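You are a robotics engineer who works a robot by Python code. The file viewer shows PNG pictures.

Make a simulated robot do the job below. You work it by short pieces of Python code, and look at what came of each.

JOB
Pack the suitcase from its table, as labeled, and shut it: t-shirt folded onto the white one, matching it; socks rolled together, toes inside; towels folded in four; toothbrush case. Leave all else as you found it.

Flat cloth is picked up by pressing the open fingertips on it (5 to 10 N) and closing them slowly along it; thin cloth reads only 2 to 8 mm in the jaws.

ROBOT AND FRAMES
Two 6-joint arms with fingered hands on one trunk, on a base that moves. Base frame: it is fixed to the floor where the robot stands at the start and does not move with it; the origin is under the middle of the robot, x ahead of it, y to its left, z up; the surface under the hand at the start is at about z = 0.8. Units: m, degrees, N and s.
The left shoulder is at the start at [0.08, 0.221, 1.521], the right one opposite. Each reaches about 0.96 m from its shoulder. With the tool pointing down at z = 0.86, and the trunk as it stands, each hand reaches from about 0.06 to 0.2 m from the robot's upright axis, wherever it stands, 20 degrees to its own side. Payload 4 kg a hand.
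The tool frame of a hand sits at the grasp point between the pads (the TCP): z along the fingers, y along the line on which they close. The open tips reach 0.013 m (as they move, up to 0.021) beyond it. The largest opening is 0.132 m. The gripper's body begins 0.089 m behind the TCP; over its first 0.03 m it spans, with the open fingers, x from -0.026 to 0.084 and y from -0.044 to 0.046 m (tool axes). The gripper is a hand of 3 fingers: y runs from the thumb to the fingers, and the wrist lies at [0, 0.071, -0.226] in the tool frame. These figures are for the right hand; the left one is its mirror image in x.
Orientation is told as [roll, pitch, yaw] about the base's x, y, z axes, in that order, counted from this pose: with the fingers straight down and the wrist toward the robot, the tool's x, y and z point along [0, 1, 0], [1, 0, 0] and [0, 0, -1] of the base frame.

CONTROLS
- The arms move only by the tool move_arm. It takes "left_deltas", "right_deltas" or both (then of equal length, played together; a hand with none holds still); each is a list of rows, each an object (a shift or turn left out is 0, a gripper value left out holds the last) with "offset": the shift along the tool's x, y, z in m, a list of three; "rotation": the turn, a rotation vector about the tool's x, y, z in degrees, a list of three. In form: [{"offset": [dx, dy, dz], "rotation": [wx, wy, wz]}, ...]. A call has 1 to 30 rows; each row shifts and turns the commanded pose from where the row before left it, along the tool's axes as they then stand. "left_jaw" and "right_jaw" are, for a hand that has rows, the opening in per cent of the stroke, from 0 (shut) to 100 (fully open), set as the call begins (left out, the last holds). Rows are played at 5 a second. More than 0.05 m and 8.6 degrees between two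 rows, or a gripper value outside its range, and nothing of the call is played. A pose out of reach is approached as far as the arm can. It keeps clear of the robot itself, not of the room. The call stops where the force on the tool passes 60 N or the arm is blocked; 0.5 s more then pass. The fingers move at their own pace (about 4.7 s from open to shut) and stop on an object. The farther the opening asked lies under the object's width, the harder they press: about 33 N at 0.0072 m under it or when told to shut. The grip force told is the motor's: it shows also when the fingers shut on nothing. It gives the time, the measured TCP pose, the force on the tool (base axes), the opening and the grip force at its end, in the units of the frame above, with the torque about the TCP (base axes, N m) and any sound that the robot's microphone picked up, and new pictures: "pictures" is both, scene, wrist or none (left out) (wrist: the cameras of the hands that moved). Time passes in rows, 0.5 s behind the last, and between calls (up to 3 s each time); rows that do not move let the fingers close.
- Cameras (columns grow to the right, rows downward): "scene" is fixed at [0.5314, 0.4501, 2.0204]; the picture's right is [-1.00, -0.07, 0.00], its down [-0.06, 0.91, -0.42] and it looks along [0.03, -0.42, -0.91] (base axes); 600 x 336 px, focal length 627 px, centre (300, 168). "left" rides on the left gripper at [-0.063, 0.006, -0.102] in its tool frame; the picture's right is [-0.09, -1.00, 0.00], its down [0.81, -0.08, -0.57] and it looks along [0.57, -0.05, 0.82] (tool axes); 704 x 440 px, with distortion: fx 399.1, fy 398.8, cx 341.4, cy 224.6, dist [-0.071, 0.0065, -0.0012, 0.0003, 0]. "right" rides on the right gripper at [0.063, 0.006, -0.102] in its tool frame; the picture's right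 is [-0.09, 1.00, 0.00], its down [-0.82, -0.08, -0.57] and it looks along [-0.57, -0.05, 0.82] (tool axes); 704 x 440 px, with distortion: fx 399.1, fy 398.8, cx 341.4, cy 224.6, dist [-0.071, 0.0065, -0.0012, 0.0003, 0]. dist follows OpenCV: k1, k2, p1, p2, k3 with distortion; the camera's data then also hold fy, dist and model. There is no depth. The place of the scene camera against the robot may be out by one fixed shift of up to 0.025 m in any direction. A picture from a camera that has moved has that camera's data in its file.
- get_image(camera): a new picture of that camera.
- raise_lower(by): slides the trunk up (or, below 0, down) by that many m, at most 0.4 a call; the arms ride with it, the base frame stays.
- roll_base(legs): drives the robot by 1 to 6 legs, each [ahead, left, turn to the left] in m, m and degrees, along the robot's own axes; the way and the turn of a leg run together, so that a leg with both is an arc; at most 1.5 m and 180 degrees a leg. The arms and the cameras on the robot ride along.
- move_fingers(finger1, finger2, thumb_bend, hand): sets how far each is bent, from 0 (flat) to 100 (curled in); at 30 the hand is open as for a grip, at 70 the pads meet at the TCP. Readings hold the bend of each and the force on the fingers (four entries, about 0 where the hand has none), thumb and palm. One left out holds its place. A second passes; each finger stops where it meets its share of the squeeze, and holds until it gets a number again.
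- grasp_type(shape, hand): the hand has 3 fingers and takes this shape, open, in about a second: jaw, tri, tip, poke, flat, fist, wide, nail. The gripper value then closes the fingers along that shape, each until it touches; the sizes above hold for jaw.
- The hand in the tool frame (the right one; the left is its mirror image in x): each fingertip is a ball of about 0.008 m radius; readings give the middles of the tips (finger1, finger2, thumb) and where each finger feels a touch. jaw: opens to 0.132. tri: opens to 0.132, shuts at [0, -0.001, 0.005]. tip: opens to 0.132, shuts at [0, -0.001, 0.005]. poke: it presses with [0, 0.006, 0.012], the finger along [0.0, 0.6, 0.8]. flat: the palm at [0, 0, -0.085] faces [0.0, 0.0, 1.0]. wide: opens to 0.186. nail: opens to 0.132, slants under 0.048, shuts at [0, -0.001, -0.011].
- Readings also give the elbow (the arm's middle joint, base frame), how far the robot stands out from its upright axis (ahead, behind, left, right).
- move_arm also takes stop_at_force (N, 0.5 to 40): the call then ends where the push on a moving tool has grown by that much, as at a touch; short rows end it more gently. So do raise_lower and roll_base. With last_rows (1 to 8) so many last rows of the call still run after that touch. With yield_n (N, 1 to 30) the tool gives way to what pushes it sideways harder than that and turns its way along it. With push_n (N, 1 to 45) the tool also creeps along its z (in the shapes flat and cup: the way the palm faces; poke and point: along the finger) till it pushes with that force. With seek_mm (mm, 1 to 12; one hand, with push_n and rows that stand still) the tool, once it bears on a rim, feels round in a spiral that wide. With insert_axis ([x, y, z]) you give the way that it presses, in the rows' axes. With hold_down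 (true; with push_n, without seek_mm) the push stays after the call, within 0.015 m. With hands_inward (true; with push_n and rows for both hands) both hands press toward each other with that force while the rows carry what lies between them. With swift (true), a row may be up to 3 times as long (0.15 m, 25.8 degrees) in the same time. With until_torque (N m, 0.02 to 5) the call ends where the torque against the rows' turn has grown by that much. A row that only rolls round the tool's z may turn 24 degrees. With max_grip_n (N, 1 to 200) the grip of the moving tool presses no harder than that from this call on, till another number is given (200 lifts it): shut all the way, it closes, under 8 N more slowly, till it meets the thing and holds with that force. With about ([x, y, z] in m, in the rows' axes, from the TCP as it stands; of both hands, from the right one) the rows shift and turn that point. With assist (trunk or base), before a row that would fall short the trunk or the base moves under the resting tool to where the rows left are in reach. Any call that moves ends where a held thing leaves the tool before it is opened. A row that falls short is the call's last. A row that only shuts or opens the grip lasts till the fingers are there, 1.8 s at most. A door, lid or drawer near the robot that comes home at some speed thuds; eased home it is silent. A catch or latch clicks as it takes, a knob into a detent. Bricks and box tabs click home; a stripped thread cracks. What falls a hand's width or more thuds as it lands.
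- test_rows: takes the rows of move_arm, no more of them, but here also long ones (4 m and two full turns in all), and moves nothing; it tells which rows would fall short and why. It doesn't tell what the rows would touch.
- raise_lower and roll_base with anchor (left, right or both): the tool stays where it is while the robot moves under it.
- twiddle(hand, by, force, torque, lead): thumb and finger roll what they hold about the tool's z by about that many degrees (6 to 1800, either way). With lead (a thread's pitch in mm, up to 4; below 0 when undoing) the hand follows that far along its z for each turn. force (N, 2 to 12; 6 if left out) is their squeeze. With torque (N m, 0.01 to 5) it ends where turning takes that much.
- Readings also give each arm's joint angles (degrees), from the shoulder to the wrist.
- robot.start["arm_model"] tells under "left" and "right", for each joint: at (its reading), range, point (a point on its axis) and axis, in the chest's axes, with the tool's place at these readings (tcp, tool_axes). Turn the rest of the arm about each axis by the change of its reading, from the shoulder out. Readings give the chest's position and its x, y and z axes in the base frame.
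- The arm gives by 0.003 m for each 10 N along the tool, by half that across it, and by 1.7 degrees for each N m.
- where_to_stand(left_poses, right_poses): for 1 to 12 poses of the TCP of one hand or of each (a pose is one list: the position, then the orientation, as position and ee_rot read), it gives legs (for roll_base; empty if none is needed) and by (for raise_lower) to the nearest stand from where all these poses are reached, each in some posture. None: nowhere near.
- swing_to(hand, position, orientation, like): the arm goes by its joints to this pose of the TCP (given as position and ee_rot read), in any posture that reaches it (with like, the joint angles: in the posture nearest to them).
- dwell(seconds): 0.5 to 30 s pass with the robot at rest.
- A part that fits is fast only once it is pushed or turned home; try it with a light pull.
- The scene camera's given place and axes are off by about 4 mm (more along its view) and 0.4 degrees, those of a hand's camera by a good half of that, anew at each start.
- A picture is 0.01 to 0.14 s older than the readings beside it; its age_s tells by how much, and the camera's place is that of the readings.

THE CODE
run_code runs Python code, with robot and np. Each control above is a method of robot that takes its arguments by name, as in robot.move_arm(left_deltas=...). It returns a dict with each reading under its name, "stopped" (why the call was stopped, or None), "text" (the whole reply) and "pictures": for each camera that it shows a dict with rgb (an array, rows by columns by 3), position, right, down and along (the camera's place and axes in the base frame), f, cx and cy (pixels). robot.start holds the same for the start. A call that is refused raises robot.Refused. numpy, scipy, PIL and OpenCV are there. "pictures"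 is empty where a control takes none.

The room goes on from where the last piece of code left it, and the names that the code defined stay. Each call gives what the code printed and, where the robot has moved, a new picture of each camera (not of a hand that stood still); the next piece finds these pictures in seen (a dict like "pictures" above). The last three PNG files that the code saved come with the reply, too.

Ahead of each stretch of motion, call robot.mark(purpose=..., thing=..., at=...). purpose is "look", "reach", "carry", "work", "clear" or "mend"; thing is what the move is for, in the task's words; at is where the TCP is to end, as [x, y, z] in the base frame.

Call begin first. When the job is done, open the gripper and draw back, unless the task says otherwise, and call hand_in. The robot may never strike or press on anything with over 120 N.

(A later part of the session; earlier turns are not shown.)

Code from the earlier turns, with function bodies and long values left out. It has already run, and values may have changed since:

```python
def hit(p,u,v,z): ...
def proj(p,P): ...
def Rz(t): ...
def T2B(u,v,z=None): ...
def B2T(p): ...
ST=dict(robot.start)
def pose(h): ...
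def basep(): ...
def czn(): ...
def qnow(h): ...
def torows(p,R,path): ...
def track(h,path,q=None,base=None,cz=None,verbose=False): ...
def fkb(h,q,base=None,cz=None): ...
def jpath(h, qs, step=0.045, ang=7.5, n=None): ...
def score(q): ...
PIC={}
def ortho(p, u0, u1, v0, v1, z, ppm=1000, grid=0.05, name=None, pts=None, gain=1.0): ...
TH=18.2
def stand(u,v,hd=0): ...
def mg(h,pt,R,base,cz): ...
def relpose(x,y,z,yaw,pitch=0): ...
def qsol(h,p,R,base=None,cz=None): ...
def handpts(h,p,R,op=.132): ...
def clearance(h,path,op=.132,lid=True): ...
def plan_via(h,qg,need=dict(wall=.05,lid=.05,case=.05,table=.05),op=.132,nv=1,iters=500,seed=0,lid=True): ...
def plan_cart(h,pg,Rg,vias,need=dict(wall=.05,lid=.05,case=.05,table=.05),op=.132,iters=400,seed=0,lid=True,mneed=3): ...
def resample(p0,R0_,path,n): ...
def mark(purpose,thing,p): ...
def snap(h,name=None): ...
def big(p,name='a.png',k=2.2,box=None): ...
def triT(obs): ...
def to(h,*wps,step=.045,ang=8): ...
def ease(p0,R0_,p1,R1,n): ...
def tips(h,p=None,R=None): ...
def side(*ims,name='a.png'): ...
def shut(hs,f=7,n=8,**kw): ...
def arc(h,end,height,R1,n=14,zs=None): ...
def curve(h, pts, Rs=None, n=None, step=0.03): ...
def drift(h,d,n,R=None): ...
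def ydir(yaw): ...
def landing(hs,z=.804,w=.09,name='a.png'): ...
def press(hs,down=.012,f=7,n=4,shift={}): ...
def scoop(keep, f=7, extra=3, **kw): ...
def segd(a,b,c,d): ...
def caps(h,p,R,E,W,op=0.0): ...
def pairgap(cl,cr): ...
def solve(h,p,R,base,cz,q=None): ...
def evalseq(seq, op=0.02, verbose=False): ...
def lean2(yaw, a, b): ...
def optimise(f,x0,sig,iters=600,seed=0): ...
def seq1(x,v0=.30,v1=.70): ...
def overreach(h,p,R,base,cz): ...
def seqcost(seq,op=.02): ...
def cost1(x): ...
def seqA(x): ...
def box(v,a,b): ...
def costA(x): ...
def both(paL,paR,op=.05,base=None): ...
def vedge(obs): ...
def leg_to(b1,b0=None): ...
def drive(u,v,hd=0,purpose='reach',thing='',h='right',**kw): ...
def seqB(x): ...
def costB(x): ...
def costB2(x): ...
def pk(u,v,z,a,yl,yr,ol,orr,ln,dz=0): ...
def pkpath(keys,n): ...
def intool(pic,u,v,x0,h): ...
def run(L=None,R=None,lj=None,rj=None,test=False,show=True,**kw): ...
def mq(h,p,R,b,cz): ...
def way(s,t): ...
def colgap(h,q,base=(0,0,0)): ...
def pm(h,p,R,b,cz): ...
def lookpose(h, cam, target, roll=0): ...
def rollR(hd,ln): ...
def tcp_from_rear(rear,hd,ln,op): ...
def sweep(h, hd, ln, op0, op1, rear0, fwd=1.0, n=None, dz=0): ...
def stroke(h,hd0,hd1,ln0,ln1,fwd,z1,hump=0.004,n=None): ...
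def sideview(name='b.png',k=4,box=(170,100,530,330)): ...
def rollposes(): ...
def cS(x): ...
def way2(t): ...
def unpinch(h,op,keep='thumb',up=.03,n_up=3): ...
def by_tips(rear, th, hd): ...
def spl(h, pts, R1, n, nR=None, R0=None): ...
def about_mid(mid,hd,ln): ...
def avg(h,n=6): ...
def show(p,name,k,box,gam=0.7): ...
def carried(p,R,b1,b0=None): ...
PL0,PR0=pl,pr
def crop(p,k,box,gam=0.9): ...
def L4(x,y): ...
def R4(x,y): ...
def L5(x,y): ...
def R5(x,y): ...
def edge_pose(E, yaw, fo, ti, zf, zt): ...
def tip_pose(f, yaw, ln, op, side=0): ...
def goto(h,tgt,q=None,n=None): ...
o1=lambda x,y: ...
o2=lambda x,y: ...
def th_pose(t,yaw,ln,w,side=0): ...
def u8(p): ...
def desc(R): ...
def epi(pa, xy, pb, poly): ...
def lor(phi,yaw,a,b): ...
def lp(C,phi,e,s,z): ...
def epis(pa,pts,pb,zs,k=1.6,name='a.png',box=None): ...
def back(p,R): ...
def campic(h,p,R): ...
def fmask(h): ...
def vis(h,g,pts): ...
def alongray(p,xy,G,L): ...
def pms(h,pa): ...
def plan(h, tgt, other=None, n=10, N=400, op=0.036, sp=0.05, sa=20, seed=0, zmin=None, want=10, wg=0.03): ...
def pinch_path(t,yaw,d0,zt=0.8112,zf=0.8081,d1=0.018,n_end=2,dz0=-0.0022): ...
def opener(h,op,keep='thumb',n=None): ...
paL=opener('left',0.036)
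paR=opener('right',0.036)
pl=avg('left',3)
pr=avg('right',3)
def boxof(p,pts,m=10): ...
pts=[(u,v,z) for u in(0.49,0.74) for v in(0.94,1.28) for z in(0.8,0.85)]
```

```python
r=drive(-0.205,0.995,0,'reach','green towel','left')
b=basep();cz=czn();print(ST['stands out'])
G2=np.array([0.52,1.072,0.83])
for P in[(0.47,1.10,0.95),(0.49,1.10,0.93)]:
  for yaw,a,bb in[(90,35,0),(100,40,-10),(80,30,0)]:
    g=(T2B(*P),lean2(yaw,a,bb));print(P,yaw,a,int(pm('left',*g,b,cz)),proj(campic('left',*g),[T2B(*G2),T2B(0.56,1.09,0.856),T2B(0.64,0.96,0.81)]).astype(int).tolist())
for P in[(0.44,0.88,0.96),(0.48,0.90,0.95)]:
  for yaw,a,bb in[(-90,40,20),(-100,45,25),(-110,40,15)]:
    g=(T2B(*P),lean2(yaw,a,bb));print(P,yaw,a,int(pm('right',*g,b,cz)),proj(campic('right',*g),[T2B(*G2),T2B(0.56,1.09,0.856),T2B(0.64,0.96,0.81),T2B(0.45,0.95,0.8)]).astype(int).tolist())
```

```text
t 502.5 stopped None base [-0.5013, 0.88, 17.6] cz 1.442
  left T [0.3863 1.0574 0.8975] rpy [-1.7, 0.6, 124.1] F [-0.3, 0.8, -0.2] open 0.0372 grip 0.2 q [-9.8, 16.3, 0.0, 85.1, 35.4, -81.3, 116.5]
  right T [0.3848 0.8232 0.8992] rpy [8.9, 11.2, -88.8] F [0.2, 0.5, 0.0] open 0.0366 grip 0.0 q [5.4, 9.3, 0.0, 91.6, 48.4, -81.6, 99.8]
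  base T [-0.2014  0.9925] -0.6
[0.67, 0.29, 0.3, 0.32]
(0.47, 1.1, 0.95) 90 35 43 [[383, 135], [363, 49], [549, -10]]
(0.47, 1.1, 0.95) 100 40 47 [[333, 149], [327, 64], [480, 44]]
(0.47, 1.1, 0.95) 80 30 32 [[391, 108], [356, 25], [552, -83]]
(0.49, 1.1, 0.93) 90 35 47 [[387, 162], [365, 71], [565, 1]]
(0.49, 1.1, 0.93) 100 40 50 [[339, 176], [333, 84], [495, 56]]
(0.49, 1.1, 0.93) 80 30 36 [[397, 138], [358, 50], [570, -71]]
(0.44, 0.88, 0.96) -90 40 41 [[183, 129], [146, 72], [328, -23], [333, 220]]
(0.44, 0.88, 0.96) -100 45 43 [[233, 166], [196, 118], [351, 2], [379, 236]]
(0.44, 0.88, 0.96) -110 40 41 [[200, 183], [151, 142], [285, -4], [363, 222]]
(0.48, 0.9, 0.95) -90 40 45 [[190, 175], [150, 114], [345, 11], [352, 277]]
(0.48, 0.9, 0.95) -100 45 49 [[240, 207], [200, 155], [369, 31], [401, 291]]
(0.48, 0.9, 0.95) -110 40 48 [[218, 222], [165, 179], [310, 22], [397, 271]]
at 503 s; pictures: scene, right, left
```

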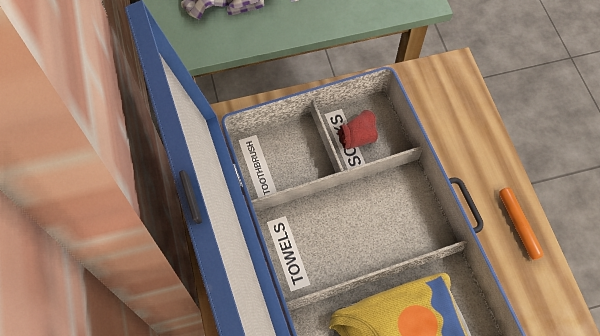

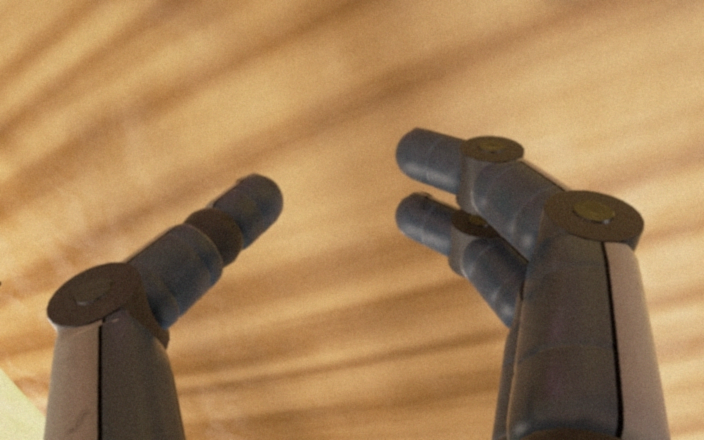

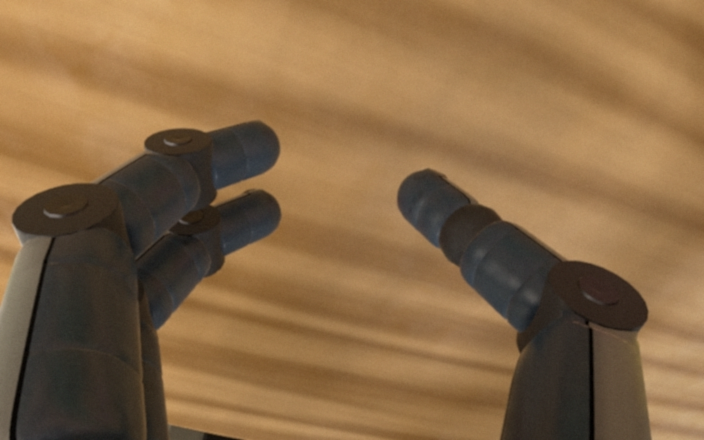

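```python
paL=spl('left',[(0.478,1.078,0.915)],lean2(95,38,-5),8);paR=spl('right',[(0.455,0.885,0.95)],lean2(-100,45,25),8)
print(pms('left',paL),pms('right',paR),min(both(paL,paR,0.037)))
mark('reach','green towel',paL[-1][0])
r=run(L=paL,R=paR)
pl=avg('left',6); pr=avg('right',6)
big(u8(pl),'l.png',1.6); big(u8(pr),'r.png',1.6)
```

```text
[36, 39, 41, 44, 47, 49, 49, 49] [36, 38, 41, 43, 45, 45, 45, 45] 0.091
t 504.7 stopped None base [-0.5013, 0.88, 17.6] cz 1.442
  left T [0.4781 1.0779 0.915 ] rpy [-37.6, 7.7, 110.6] F [-0.3, 1.3, 0.4] open 0.0372 grip 0.1 q [-5.2, 11.4, 0.0, 85.2, 48.3, -60.0, 75.3]
  right T [0.4557 0.8841 0.9494] rpy [44.2, 29.4, -69.8] F [-0.4, 0.1, 0.0] open 0.0366 grip 0.2 q [3.9, 6.7, 0.0, 86.8, 78.0, -64.6, 60.3]
at 505 s; pictures: scene, right, left, l.png, r.png
```

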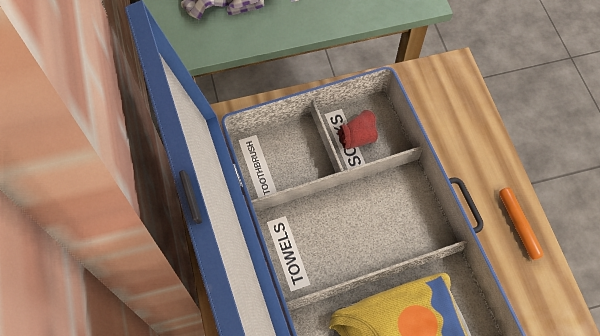

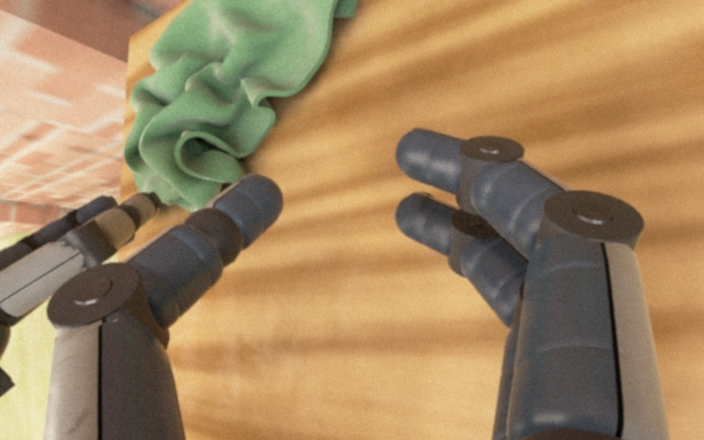

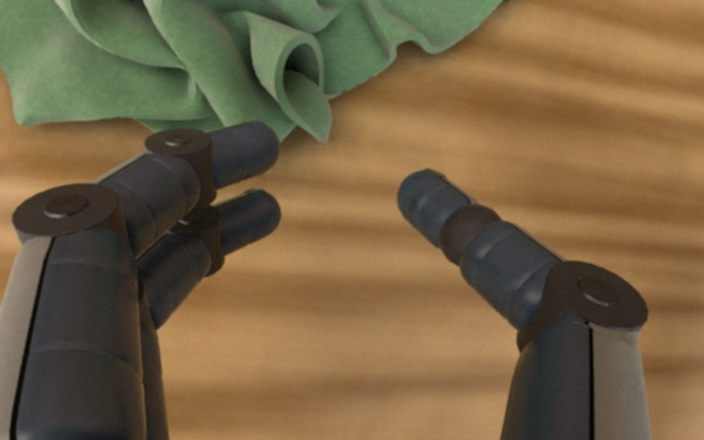

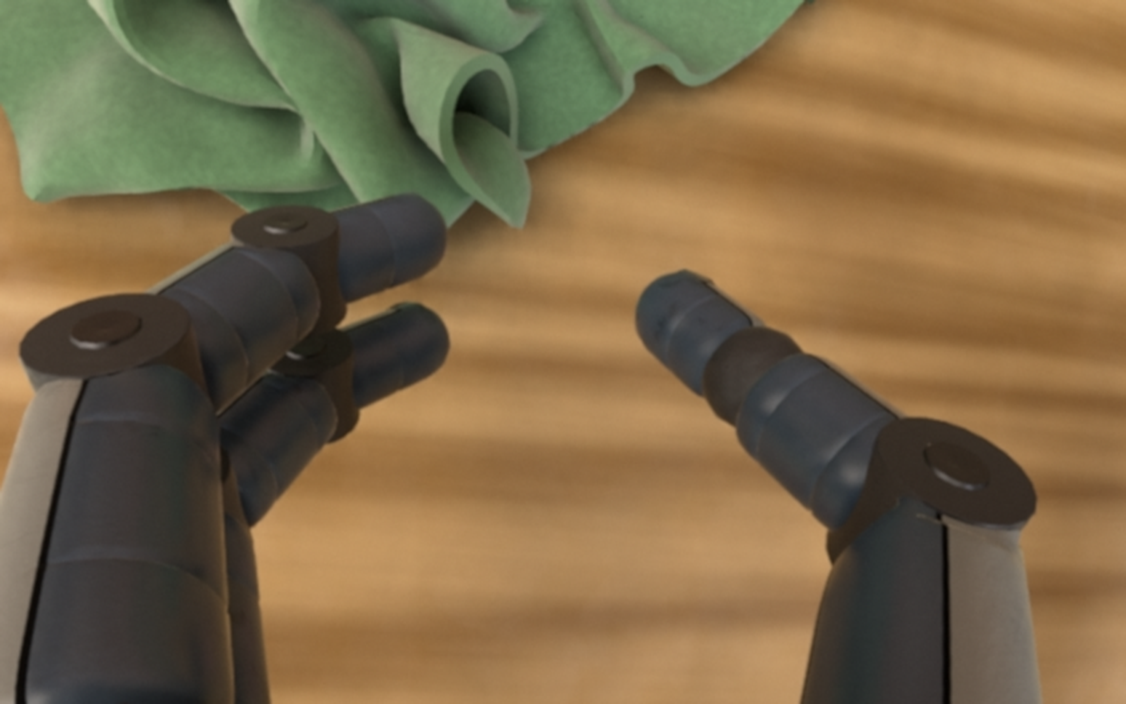

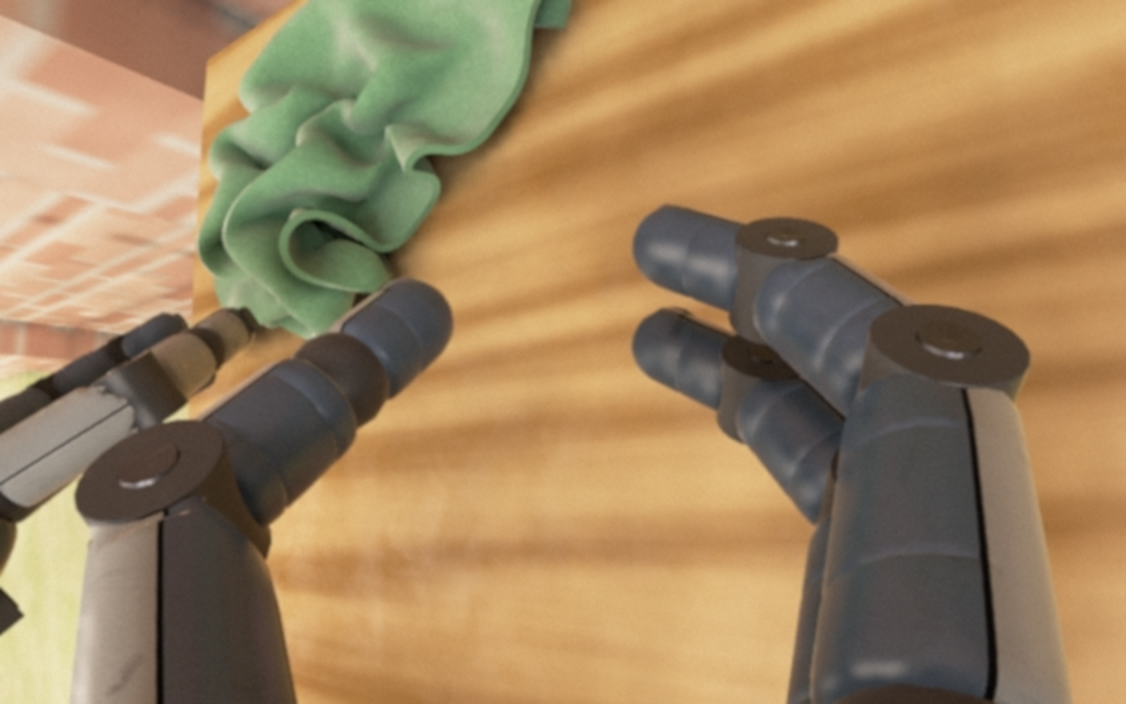

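```python
pl=avg('left',10); pr=avg('right',10)
side(crop(pl,6,(235,0,355,155)),crop(pr,8,(160,105,270,210)),name='a.png')
```

```text
at 505 s; pictures: a.png
```

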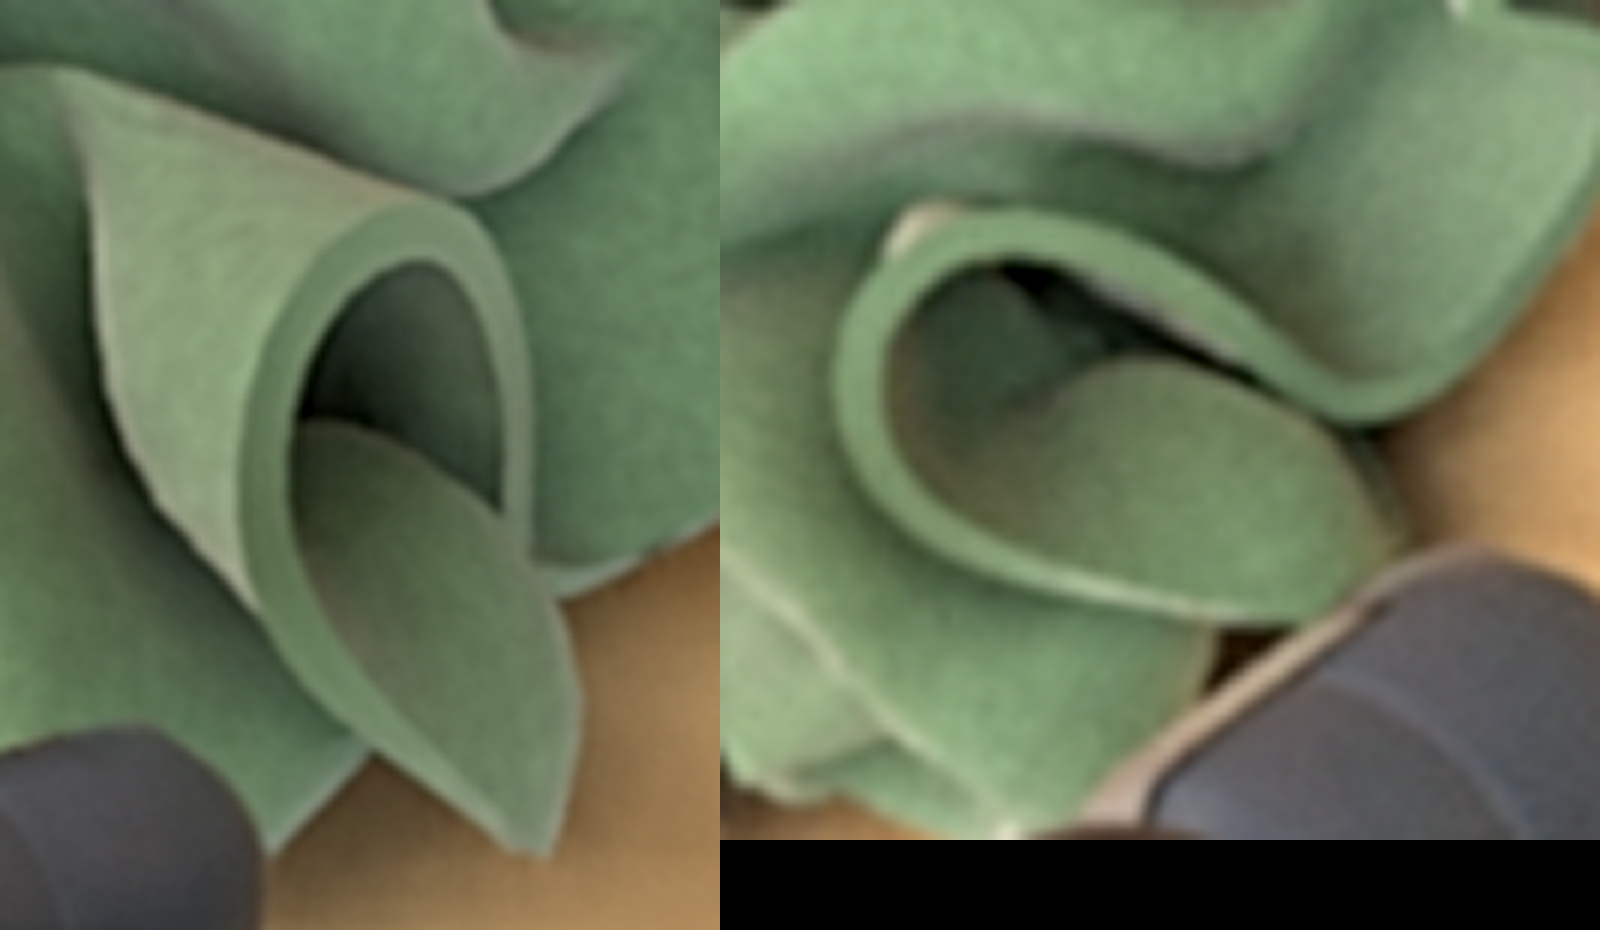

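```python
Lp=lambda x,y:(235+x/6,y/6);Rp=lambda x,y:(160+(x-720)/8,105+y/8)
hemR=np.array([Rp(*q) for q in[(1590,190),(1480,340),(1420,395),(1350,405),(1280,375),(1180,290),(1080,240),(1000,232),(920,265),(865,350),(870,450),(930,530),(1030,580),(1150,603),(1290,617),(1340,618)]])
for q in[(700,530),(600,578),(545,585),(515,520),(515,380),(480,270),(420,228),(340,270),(280,370),(265,520),(300,650),(400,760),(470,815),(530,850)]:
    print(q,epi(pl,Lp(*q),pr,hemR[:5] if q in[(700,530),(600,578),(545,585)] else hemR[3:9] if q in[(515,520),(515,380),(480,270),(420,228)] else hemR[7:]))
edR=np.array([Rp(*q) for q in[(1050,395),(1110,360),(1200,365),(1300,410),(1360,465),(1395,535),(1380,570)]])
for q in[(320,420),(400,445),(500,515),(560,610),(582,700),(570,780)]: print('edge',q,epi(pl,Lp(*q),pr,edR))
print(triT([(pl,*Lp(545,855)),(PL0,161+738/3.509,612/3.509)]))
```

```text
(700, 530) (array([0.5591, 1.0586, 0.804 ]), np.float64(0.1))
(600, 578) (array([0.5526, 1.068 , 0.8035]), np.float64(0.0))
(545, 585) (array([0.5449, 1.0751, 0.8195]), np.float64(0.0))
(515, 520) (array([0.5484, 1.079 , 0.8245]), np.float64(0.1))
(515, 380) (array([0.5548, 1.0818, 0.8385]), np.float64(0.1))
(480, 270) (array([0.5566, 1.0867, 0.8525]), np.float64(0.4))
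(420, 228) (array([0.5606, 1.0916, 0.8495]), np.float64(2.6))
(340, 270) (array([0.5529, 1.0974, 0.8555]), np.float64(0.2))
(280, 370) (array([0.5432, 1.1008, 0.858 ]), np.float64(0.0))
(265, 520) (array([0.5326, 1.1005, 0.8555]), np.float64(0.2))
(300, 650) (array([0.5255, 1.0966, 0.8485]), np.float64(0.0))
(400, 760) (array([0.5207, 1.0874, 0.8395]), np.float64(0.1))
(470, 815) (array([0.5194, 1.0804, 0.831 ]), np.float64(0.0))
(530, 850) (array([0.5185, 1.0743, 0.826 ]), np.float64(0.0))
edge (320, 420) (array([0.5519, 1.0972, 0.83  ]), np.float64(1.3))
edge (400, 445) (array([0.5487, 1.0904, 0.8355]), np.float64(1.1))
edge (500, 515) (array([0.5462, 1.0809, 0.8305]), np.float64(0.1))
edge (560, 610) (array([0.5415, 1.0738, 0.823 ]), np.float64(0.1))
edge (582, 700) (array([0.5355, 1.0702, 0.8175]), np.float64(0.2))
edge (570, 780) (array([0.529 , 1.0699, 0.8135]), np.float64(0.1))
(array([0.5197, 1.0719, 0.8207]), [0.0004, 0.0004])
at 505 s; pictures: none, as the robot has not moved
```

```python
loR=np.array([Rp(*q) for q in[(1215,625),(1215,665),(1190,720),(1130,790)]])
for q in[(365,755),(320,800),(275,848)]: print('lower hem',q,epi(pl,Lp(*q),pr,loR))
rdR=np.array([(225,235),(245,275),(275,305),(305,330)])/1.6
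for q in[(270,70),(300,115),(330,160),(355,195)]: print('ridge',q,epi(pl,(q[0]/1.6,q[1]/1.6),pr,rdR))
def frameT(y,z):
    z=np.array(z,float);z/=np.linalg.norm(z);y=np.array(y,float);y-=z*(y@z);y/=np.linalg.norm(y);return Rz(TH)@np.stack([np.cross(y,z),y,z],1)
nG=np.array([0.527,-0.72,0.453]);mG=np.array([0.775,0.187,-0.605]);H=np.array([0.5225,1.091,0.843])
RG=frameT(-nG,mG);MG=H+0.013*mG+0.004*nG
pG=T2B(*MG)-RG@np.array([0,0,.005])
o=solve('left',pG,RG,b,cz,qnow('left'));print(o[0].round(0),pm('left',pG,RG,b,cz),both([(pG,RG)],[pose('right')],0.03),clearance('left',[(pG,RG)],0.02,False))
```

```text
lower hem (365, 755) (array([0.5257, 1.0895, 0.822 ]), np.float64(5.4))
lower hem (320, 800) (array([0.522 , 1.0928, 0.8185]), np.float64(0.0))
lower hem (275, 848) (array([0.5176, 1.0962, 0.816 ]), np.float64(0.1))
ridge (270, 70) (array([0.5438, 1.1503, 0.8545]), np.float64(0.1))
ridge (300, 115) (array([0.5326, 1.1406, 0.8545]), np.float64(0.1))
ridge (330, 160) (array([0.5229, 1.1318, 0.85  ]), np.float64(0.1))
ridge (355, 195) (array([0.5151, 1.1242, 0.8465]), np.float64(0.1))
[-14.  17.  54. -25.  10. 162.] 7.342967428999726 [0.107] {'wall': 0.247, 'lid': 9.0, 'case': 0.78, 'table': 0.012}
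at 505 s; pictures: none, as the robot has not moved
```

```python
RG=frameT((-0.45,0.87,-0.17),(0.55,0.12,-0.83));MG=np.array([0.534,1.093,0.839])+0.003*nG
pG=T2B(*MG)-RG@np.array([0,0,.005])
o=solve('left',pG,RG,b,cz,qnow('left'));print(o[0].round(0),pm('left',pG,RG,b,cz))
pa=spl('left',[B2T(pG-RG[:,2]*0.032)],RG,7)
print(track('left',pa),pms('left',pa));assert min(pms('left',pa))>8
mark('reach','green towel',pa[-1][0])
r=run(L=pa,lj=15);print(tips('left'))
pl=avg('left',6); pr=avg('right',6)
big(u8(pl),'l.png',1.6); side(crop(pl,4,(240,40,440,250)),crop(pr,6,(140,95,270,230)),name='a.png')
```

```text
[ -9.  21.  60.  40. -32.  93.] 28.843746420021635
{'margin': np.float64(58.5), 'jump': np.float64(4.6), 'umax': np.float64(0.595), 'q': array([-10.,  17.,  71.,  34., -37., 101.])} [49, 49, 46, 43, 39, 36, 33]
t 506.8 stopped None base [-0.5013, 0.88, 17.6] cz 1.442
  left T [0.5155 1.0857 0.8711] rpy [-33.1, 10.0, 135.3] F [-1.0, 1.7, 0.5] open 0.0198 grip 0.2 q [-10.3, 16.6, 0.0, 71.8, 33.6, -36.6, 100.5]
[[0.5189 1.1072 0.87  ]
 [0.502  1.0967 0.8571]
 [0.5261 1.0689 0.8711]]
at 507 s; pictures: scene, left, l.png, a.png
```

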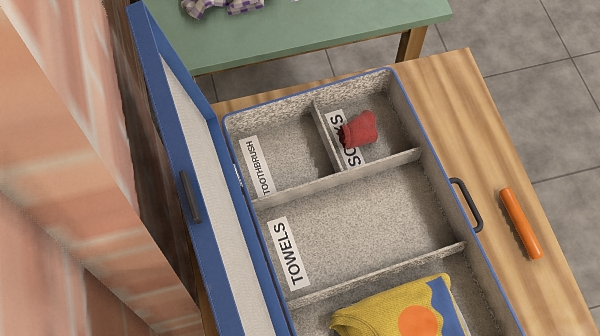

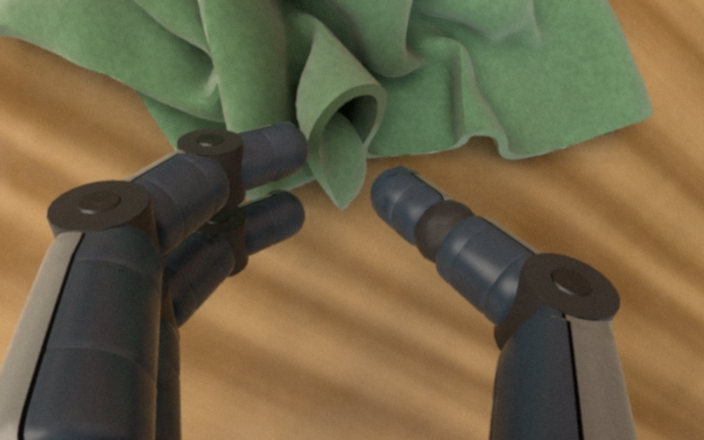

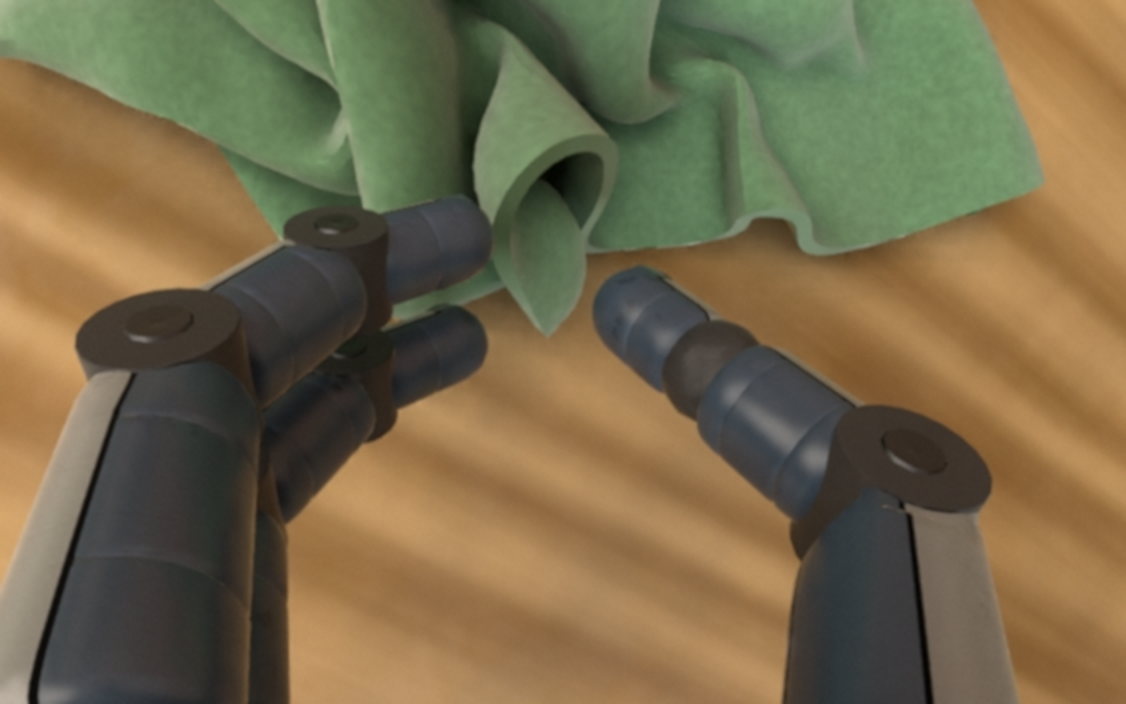

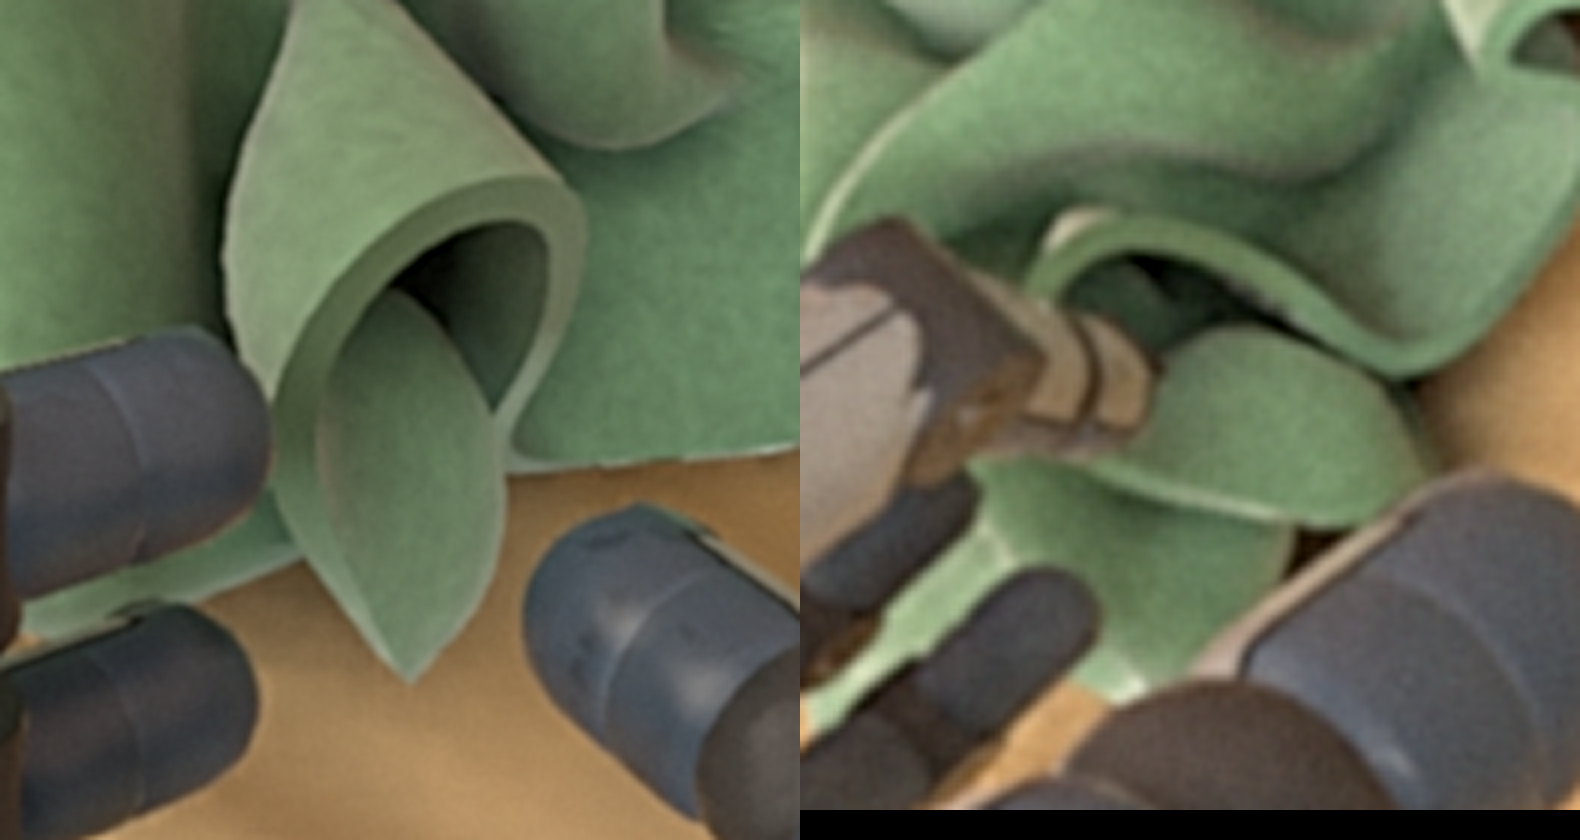

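```python
p0,R=pose('left');pG2=pG+RG[:,1]*0.003
pa=[(p0+(pG2-p0)*s,RG) for s in(0.3,0.58,0.82,1.0)]
mark('reach','green towel',pG2)
r=run(L=pa);print(tips('left'))
pl=avg('left',3); pr=avg('right',3)
side(crop(pl,4,(240,60,440,270)),crop(pr,6,(140,95,270,230)),name='a.png')
```

```text
t 508.8 stopped None base [-0.5013, 0.88, 17.6] cz 1.442
  left T [0.5313 1.0936 0.8443] rpy [-32.7, 9.6, 135.9] F [-0.7, 1.3, 0.1] open 0.0198 grip 0.1 q [-9.3, 20.4, 0.0, 62.1, 38.9, -32.5, 94.1]
[[0.5345 1.1151 0.8432]
 [0.5176 1.1044 0.8305]
 [0.5421 1.0768 0.8442]]
at 509 s; pictures: scene, left, a.png
```

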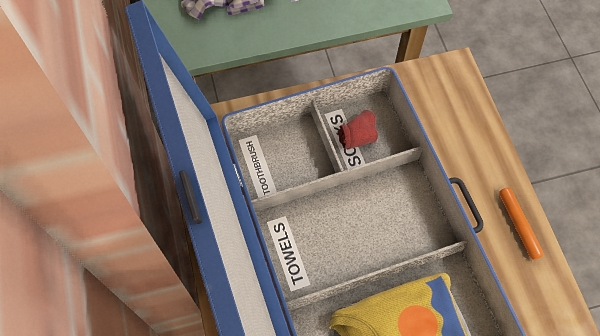

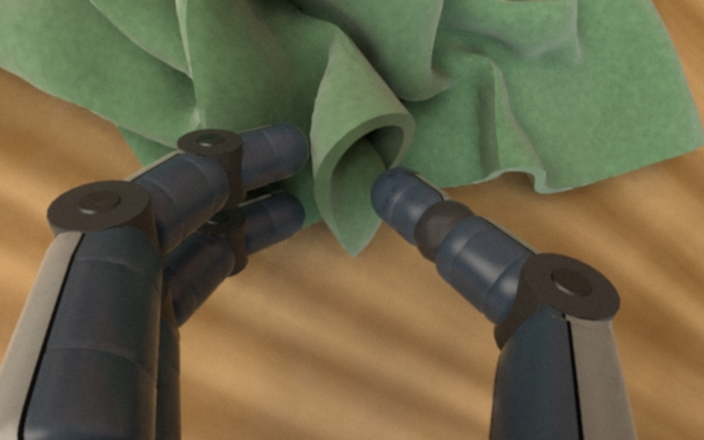

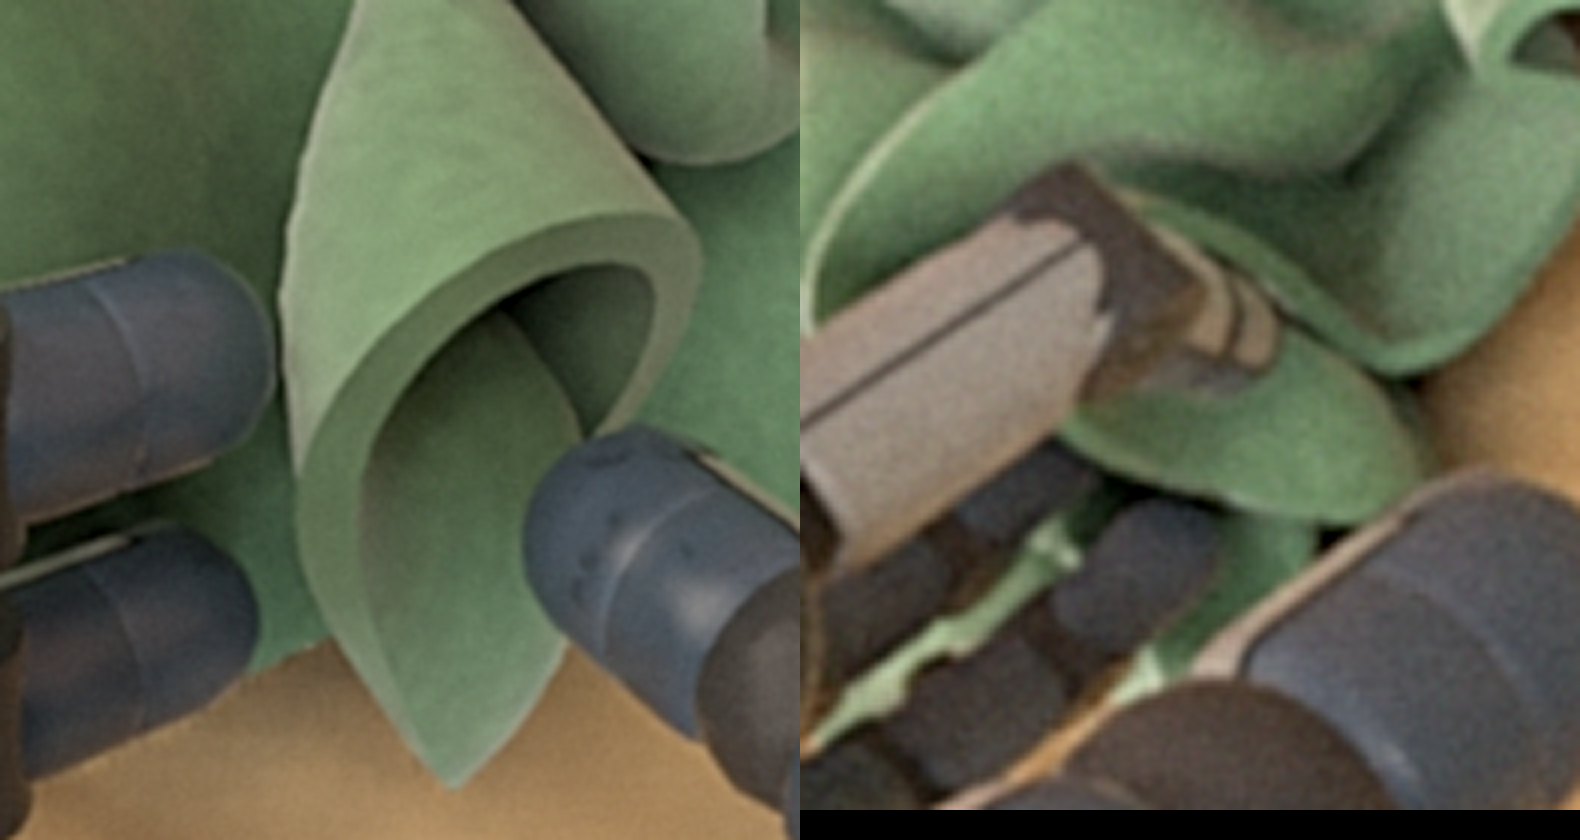

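```python
p,R=pose('left');d=Rz(TH)@np.array([0.0005,-0.001,0.004])
r=run(L=[(p+d*min(1,i/3),R) for i in range(1,6)],lj=0);print(ST['left_fingertips'])
pa=spl('left',[(0.52,1.10,0.885),(0.46,1.135,0.97)],lean2(85,35,-5),10)
print(track('left',pa),pms('left',pa))
mark('work','green towel',pa[-1][0])
r=run(L=pa);print(ST['left_fingertips'])
pl=avg('left',3); pr=avg('right',3)
big(u8(pl),'l.png',1.6); big(u8(pr),'r.png',1.6)
```

```text
t 510.4 stopped None base [-0.5013, 0.88, 17.6] cz 1.442
  left T [0.5313 1.0929 0.8483] rpy [-32.7, 9.6, 135.9] F [-0.6, 1.8, 0.1] open 0.0 grip 19.4 q [-9.4, 20.2, 0.0, 63.0, 38.0, -33.1, 95.1]
[[-0.0118, 0.004, 0.0054], [0.0122, 0.005, 0.0057], [0.0001, -0.0082, 0.0049]]
{'margin': np.float64(34.2), 'jump': np.float64(5.3), 'umax': np.float64(0.609), 'q': array([  2.,  13.,  95.,  46., -81.,  74.])} [33, 37, 42, 46, 51, 54, 50, 44, 39, 34]
t 513.0 stopped None base [-0.5013, 0.88, 17.6] cz 1.442
  left T [0.46   1.1355 0.9695] rpy [-35.5, 2.1, 102.6] F [-0.3, 0.8, 0.3] open 0.0 grip 20.3 q [2.2, 12.3, 0.0, 95.4, 46.6, -80.9, 73.7]
[[-0.0118, 0.004, 0.0054], [0.0121, 0.0043, 0.0063], [-0.0003, -0.0068, 0.0045]]
at 514 s; pictures: scene, left, l.png, r.png
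```

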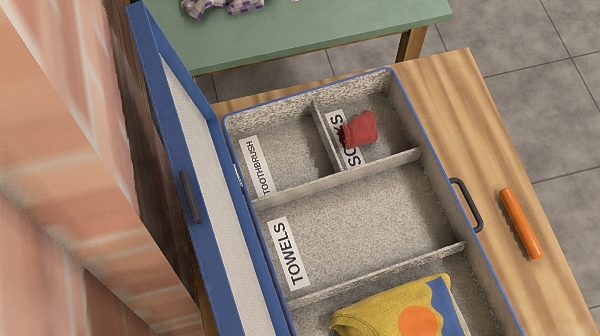

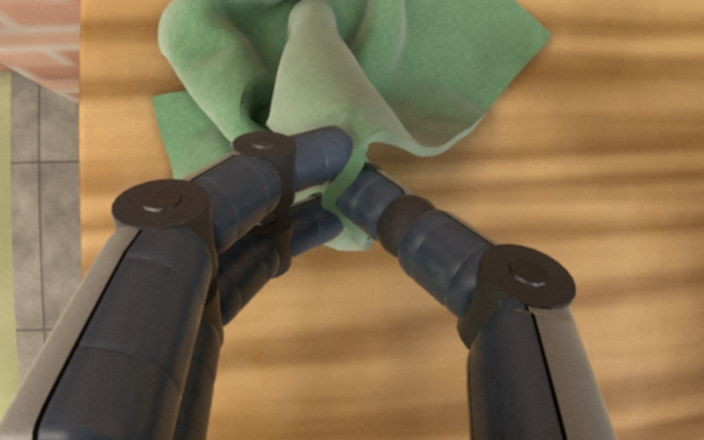

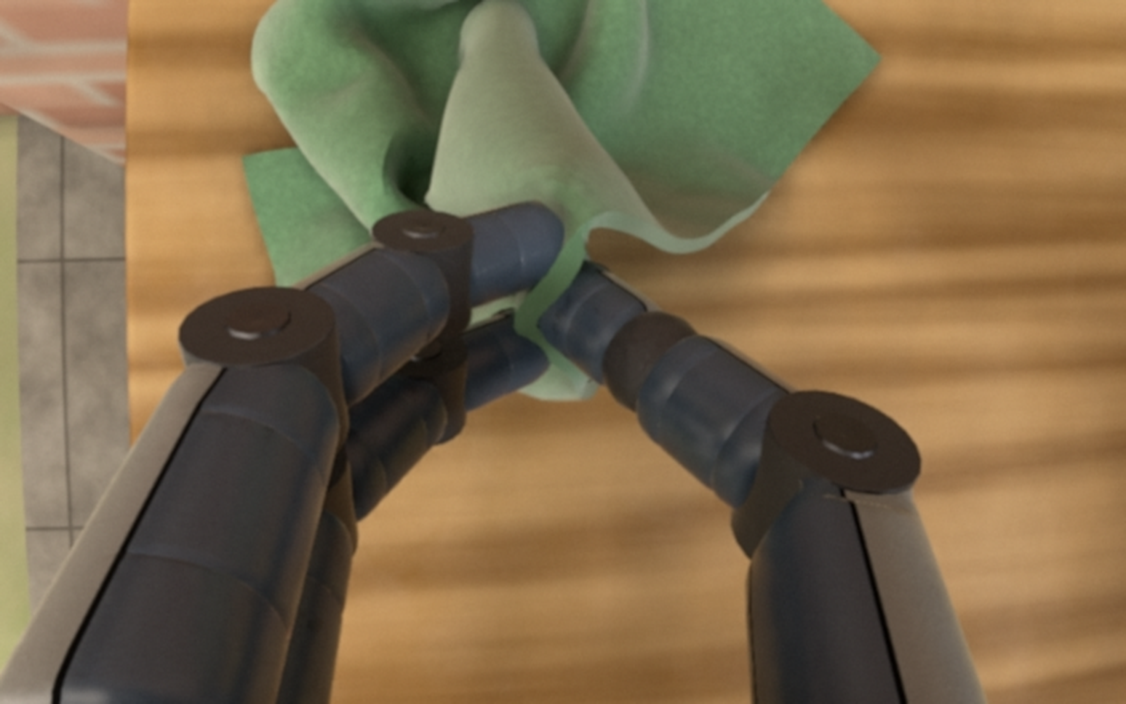

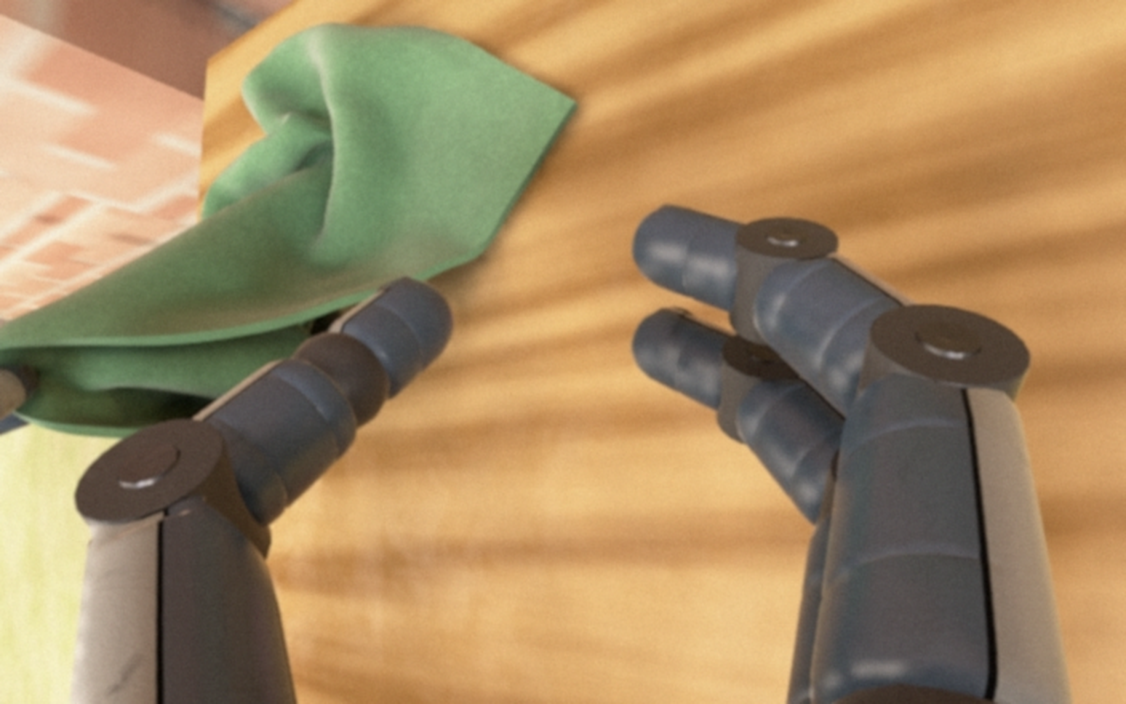

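```python
pl=avg('left',8); pr=avg('right',8)
print('G3',triT([(pl,880/1.6,55/1.6),(pr,577/1.6,101/1.6)]))
print('Ga',B2T(hit(pl,244/1.6,157/1.6,0.804)))
side(crop(pr,4,(0,100,220,290)),crop(pl,4,(270,110,440,270)),name='b.png')
side(ortho(u8(pl),0.40,0.76,0.90,1.32,0.804,ppm=1700),ortho(u8(pr),0.40,0.76,0.90,1.32,0.804,ppm=1700),name='a.png')
```

```text
G3 (array([0.5953, 0.9547, 0.8058]), [0.0016, 0.0016])
Ga [0.545  1.2516 0.804 ]
at 514 s; pictures: b.png, a.png
```

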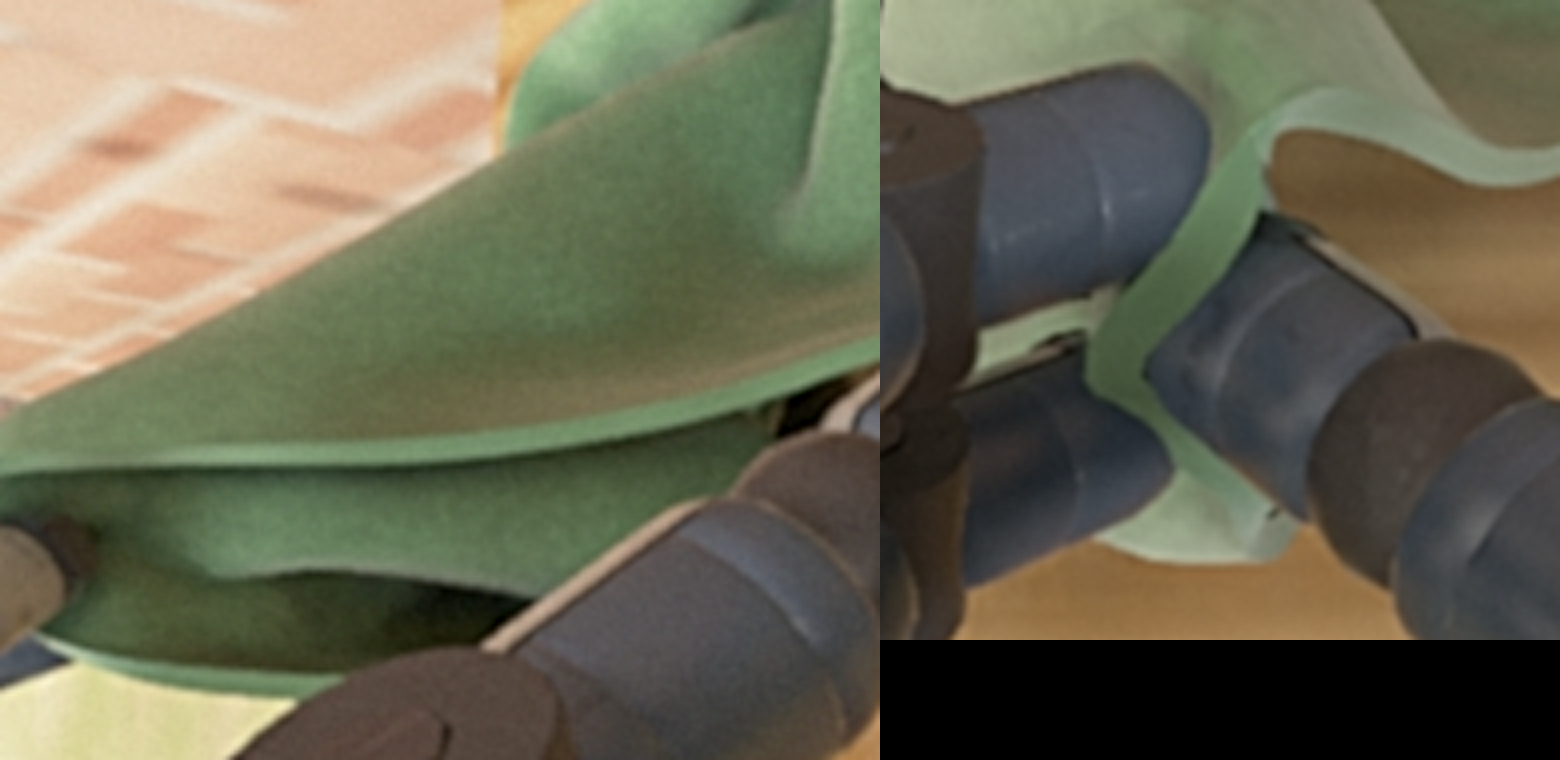

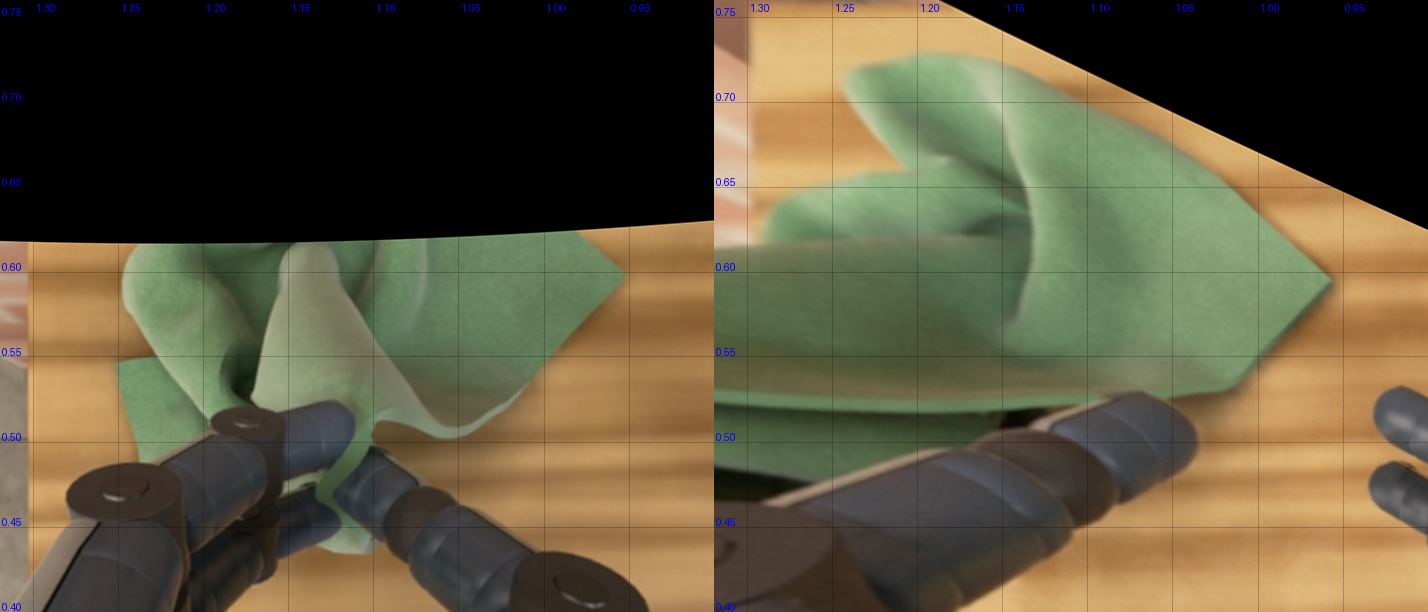

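```python
pa=spl('left',[(0.35,1.115,0.955),(0.215,1.085,0.90)],lean2(85,25,-3),12)
print(track('left',pa),pms('left',pa),both(pa,[pose('right')]*12,0.037))
assert min(pms('left',pa))>6
mark('work','green towel',pa[-1][0])
r=run(L=pa);print(ST['left_fingertips'])
pl=avg('left',3); pr=avg('right',3)
big(u8(pl),'l.png',1.6); big(u8(pr),'r.png',1.6)
side(ortho(u8(pl),0.15,0.70,0.88,1.32,0.804,ppm=1500),ortho(u8(pr),0.15,0.70,0.88,1.32,0.804,ppm=1500),name='a.png')
```

```text
{'margin': np.float64(26.2), 'jump': np.float64(3.3), 'umax': np.float64(0.521), 'q': array([-10., -20., 121.,  40., -76.,  85.])} [33, 32, 31, 31, 31, 31, 31, 27, 23, 20, 19, 20] [0.14, 0.139, 0.14, 0.143, 0.149, 0.157, 0.167, 0.179, 0.191, 0.2, 0.209, 0.22]
t 517.4 stopped None base [-0.5013, 0.88, 17.6] cz 1.442
  left T [0.2143 1.0858 0.9014] rpy [-25.1, 1.0, 102.8] F [0.2, 1.4, 0.3] open 0.0 grip 20.1 q [-9.5, -20.4, 0.0, 121.3, 40.2, -76.1, 84.4]
[[-0.0118, 0.004, 0.0054], [0.0121, 0.0043, 0.0063], [-0.0003, -0.0068, 0.0045]]
at 518 s; pictures: scene, left, l.png, r.png, a.png
```

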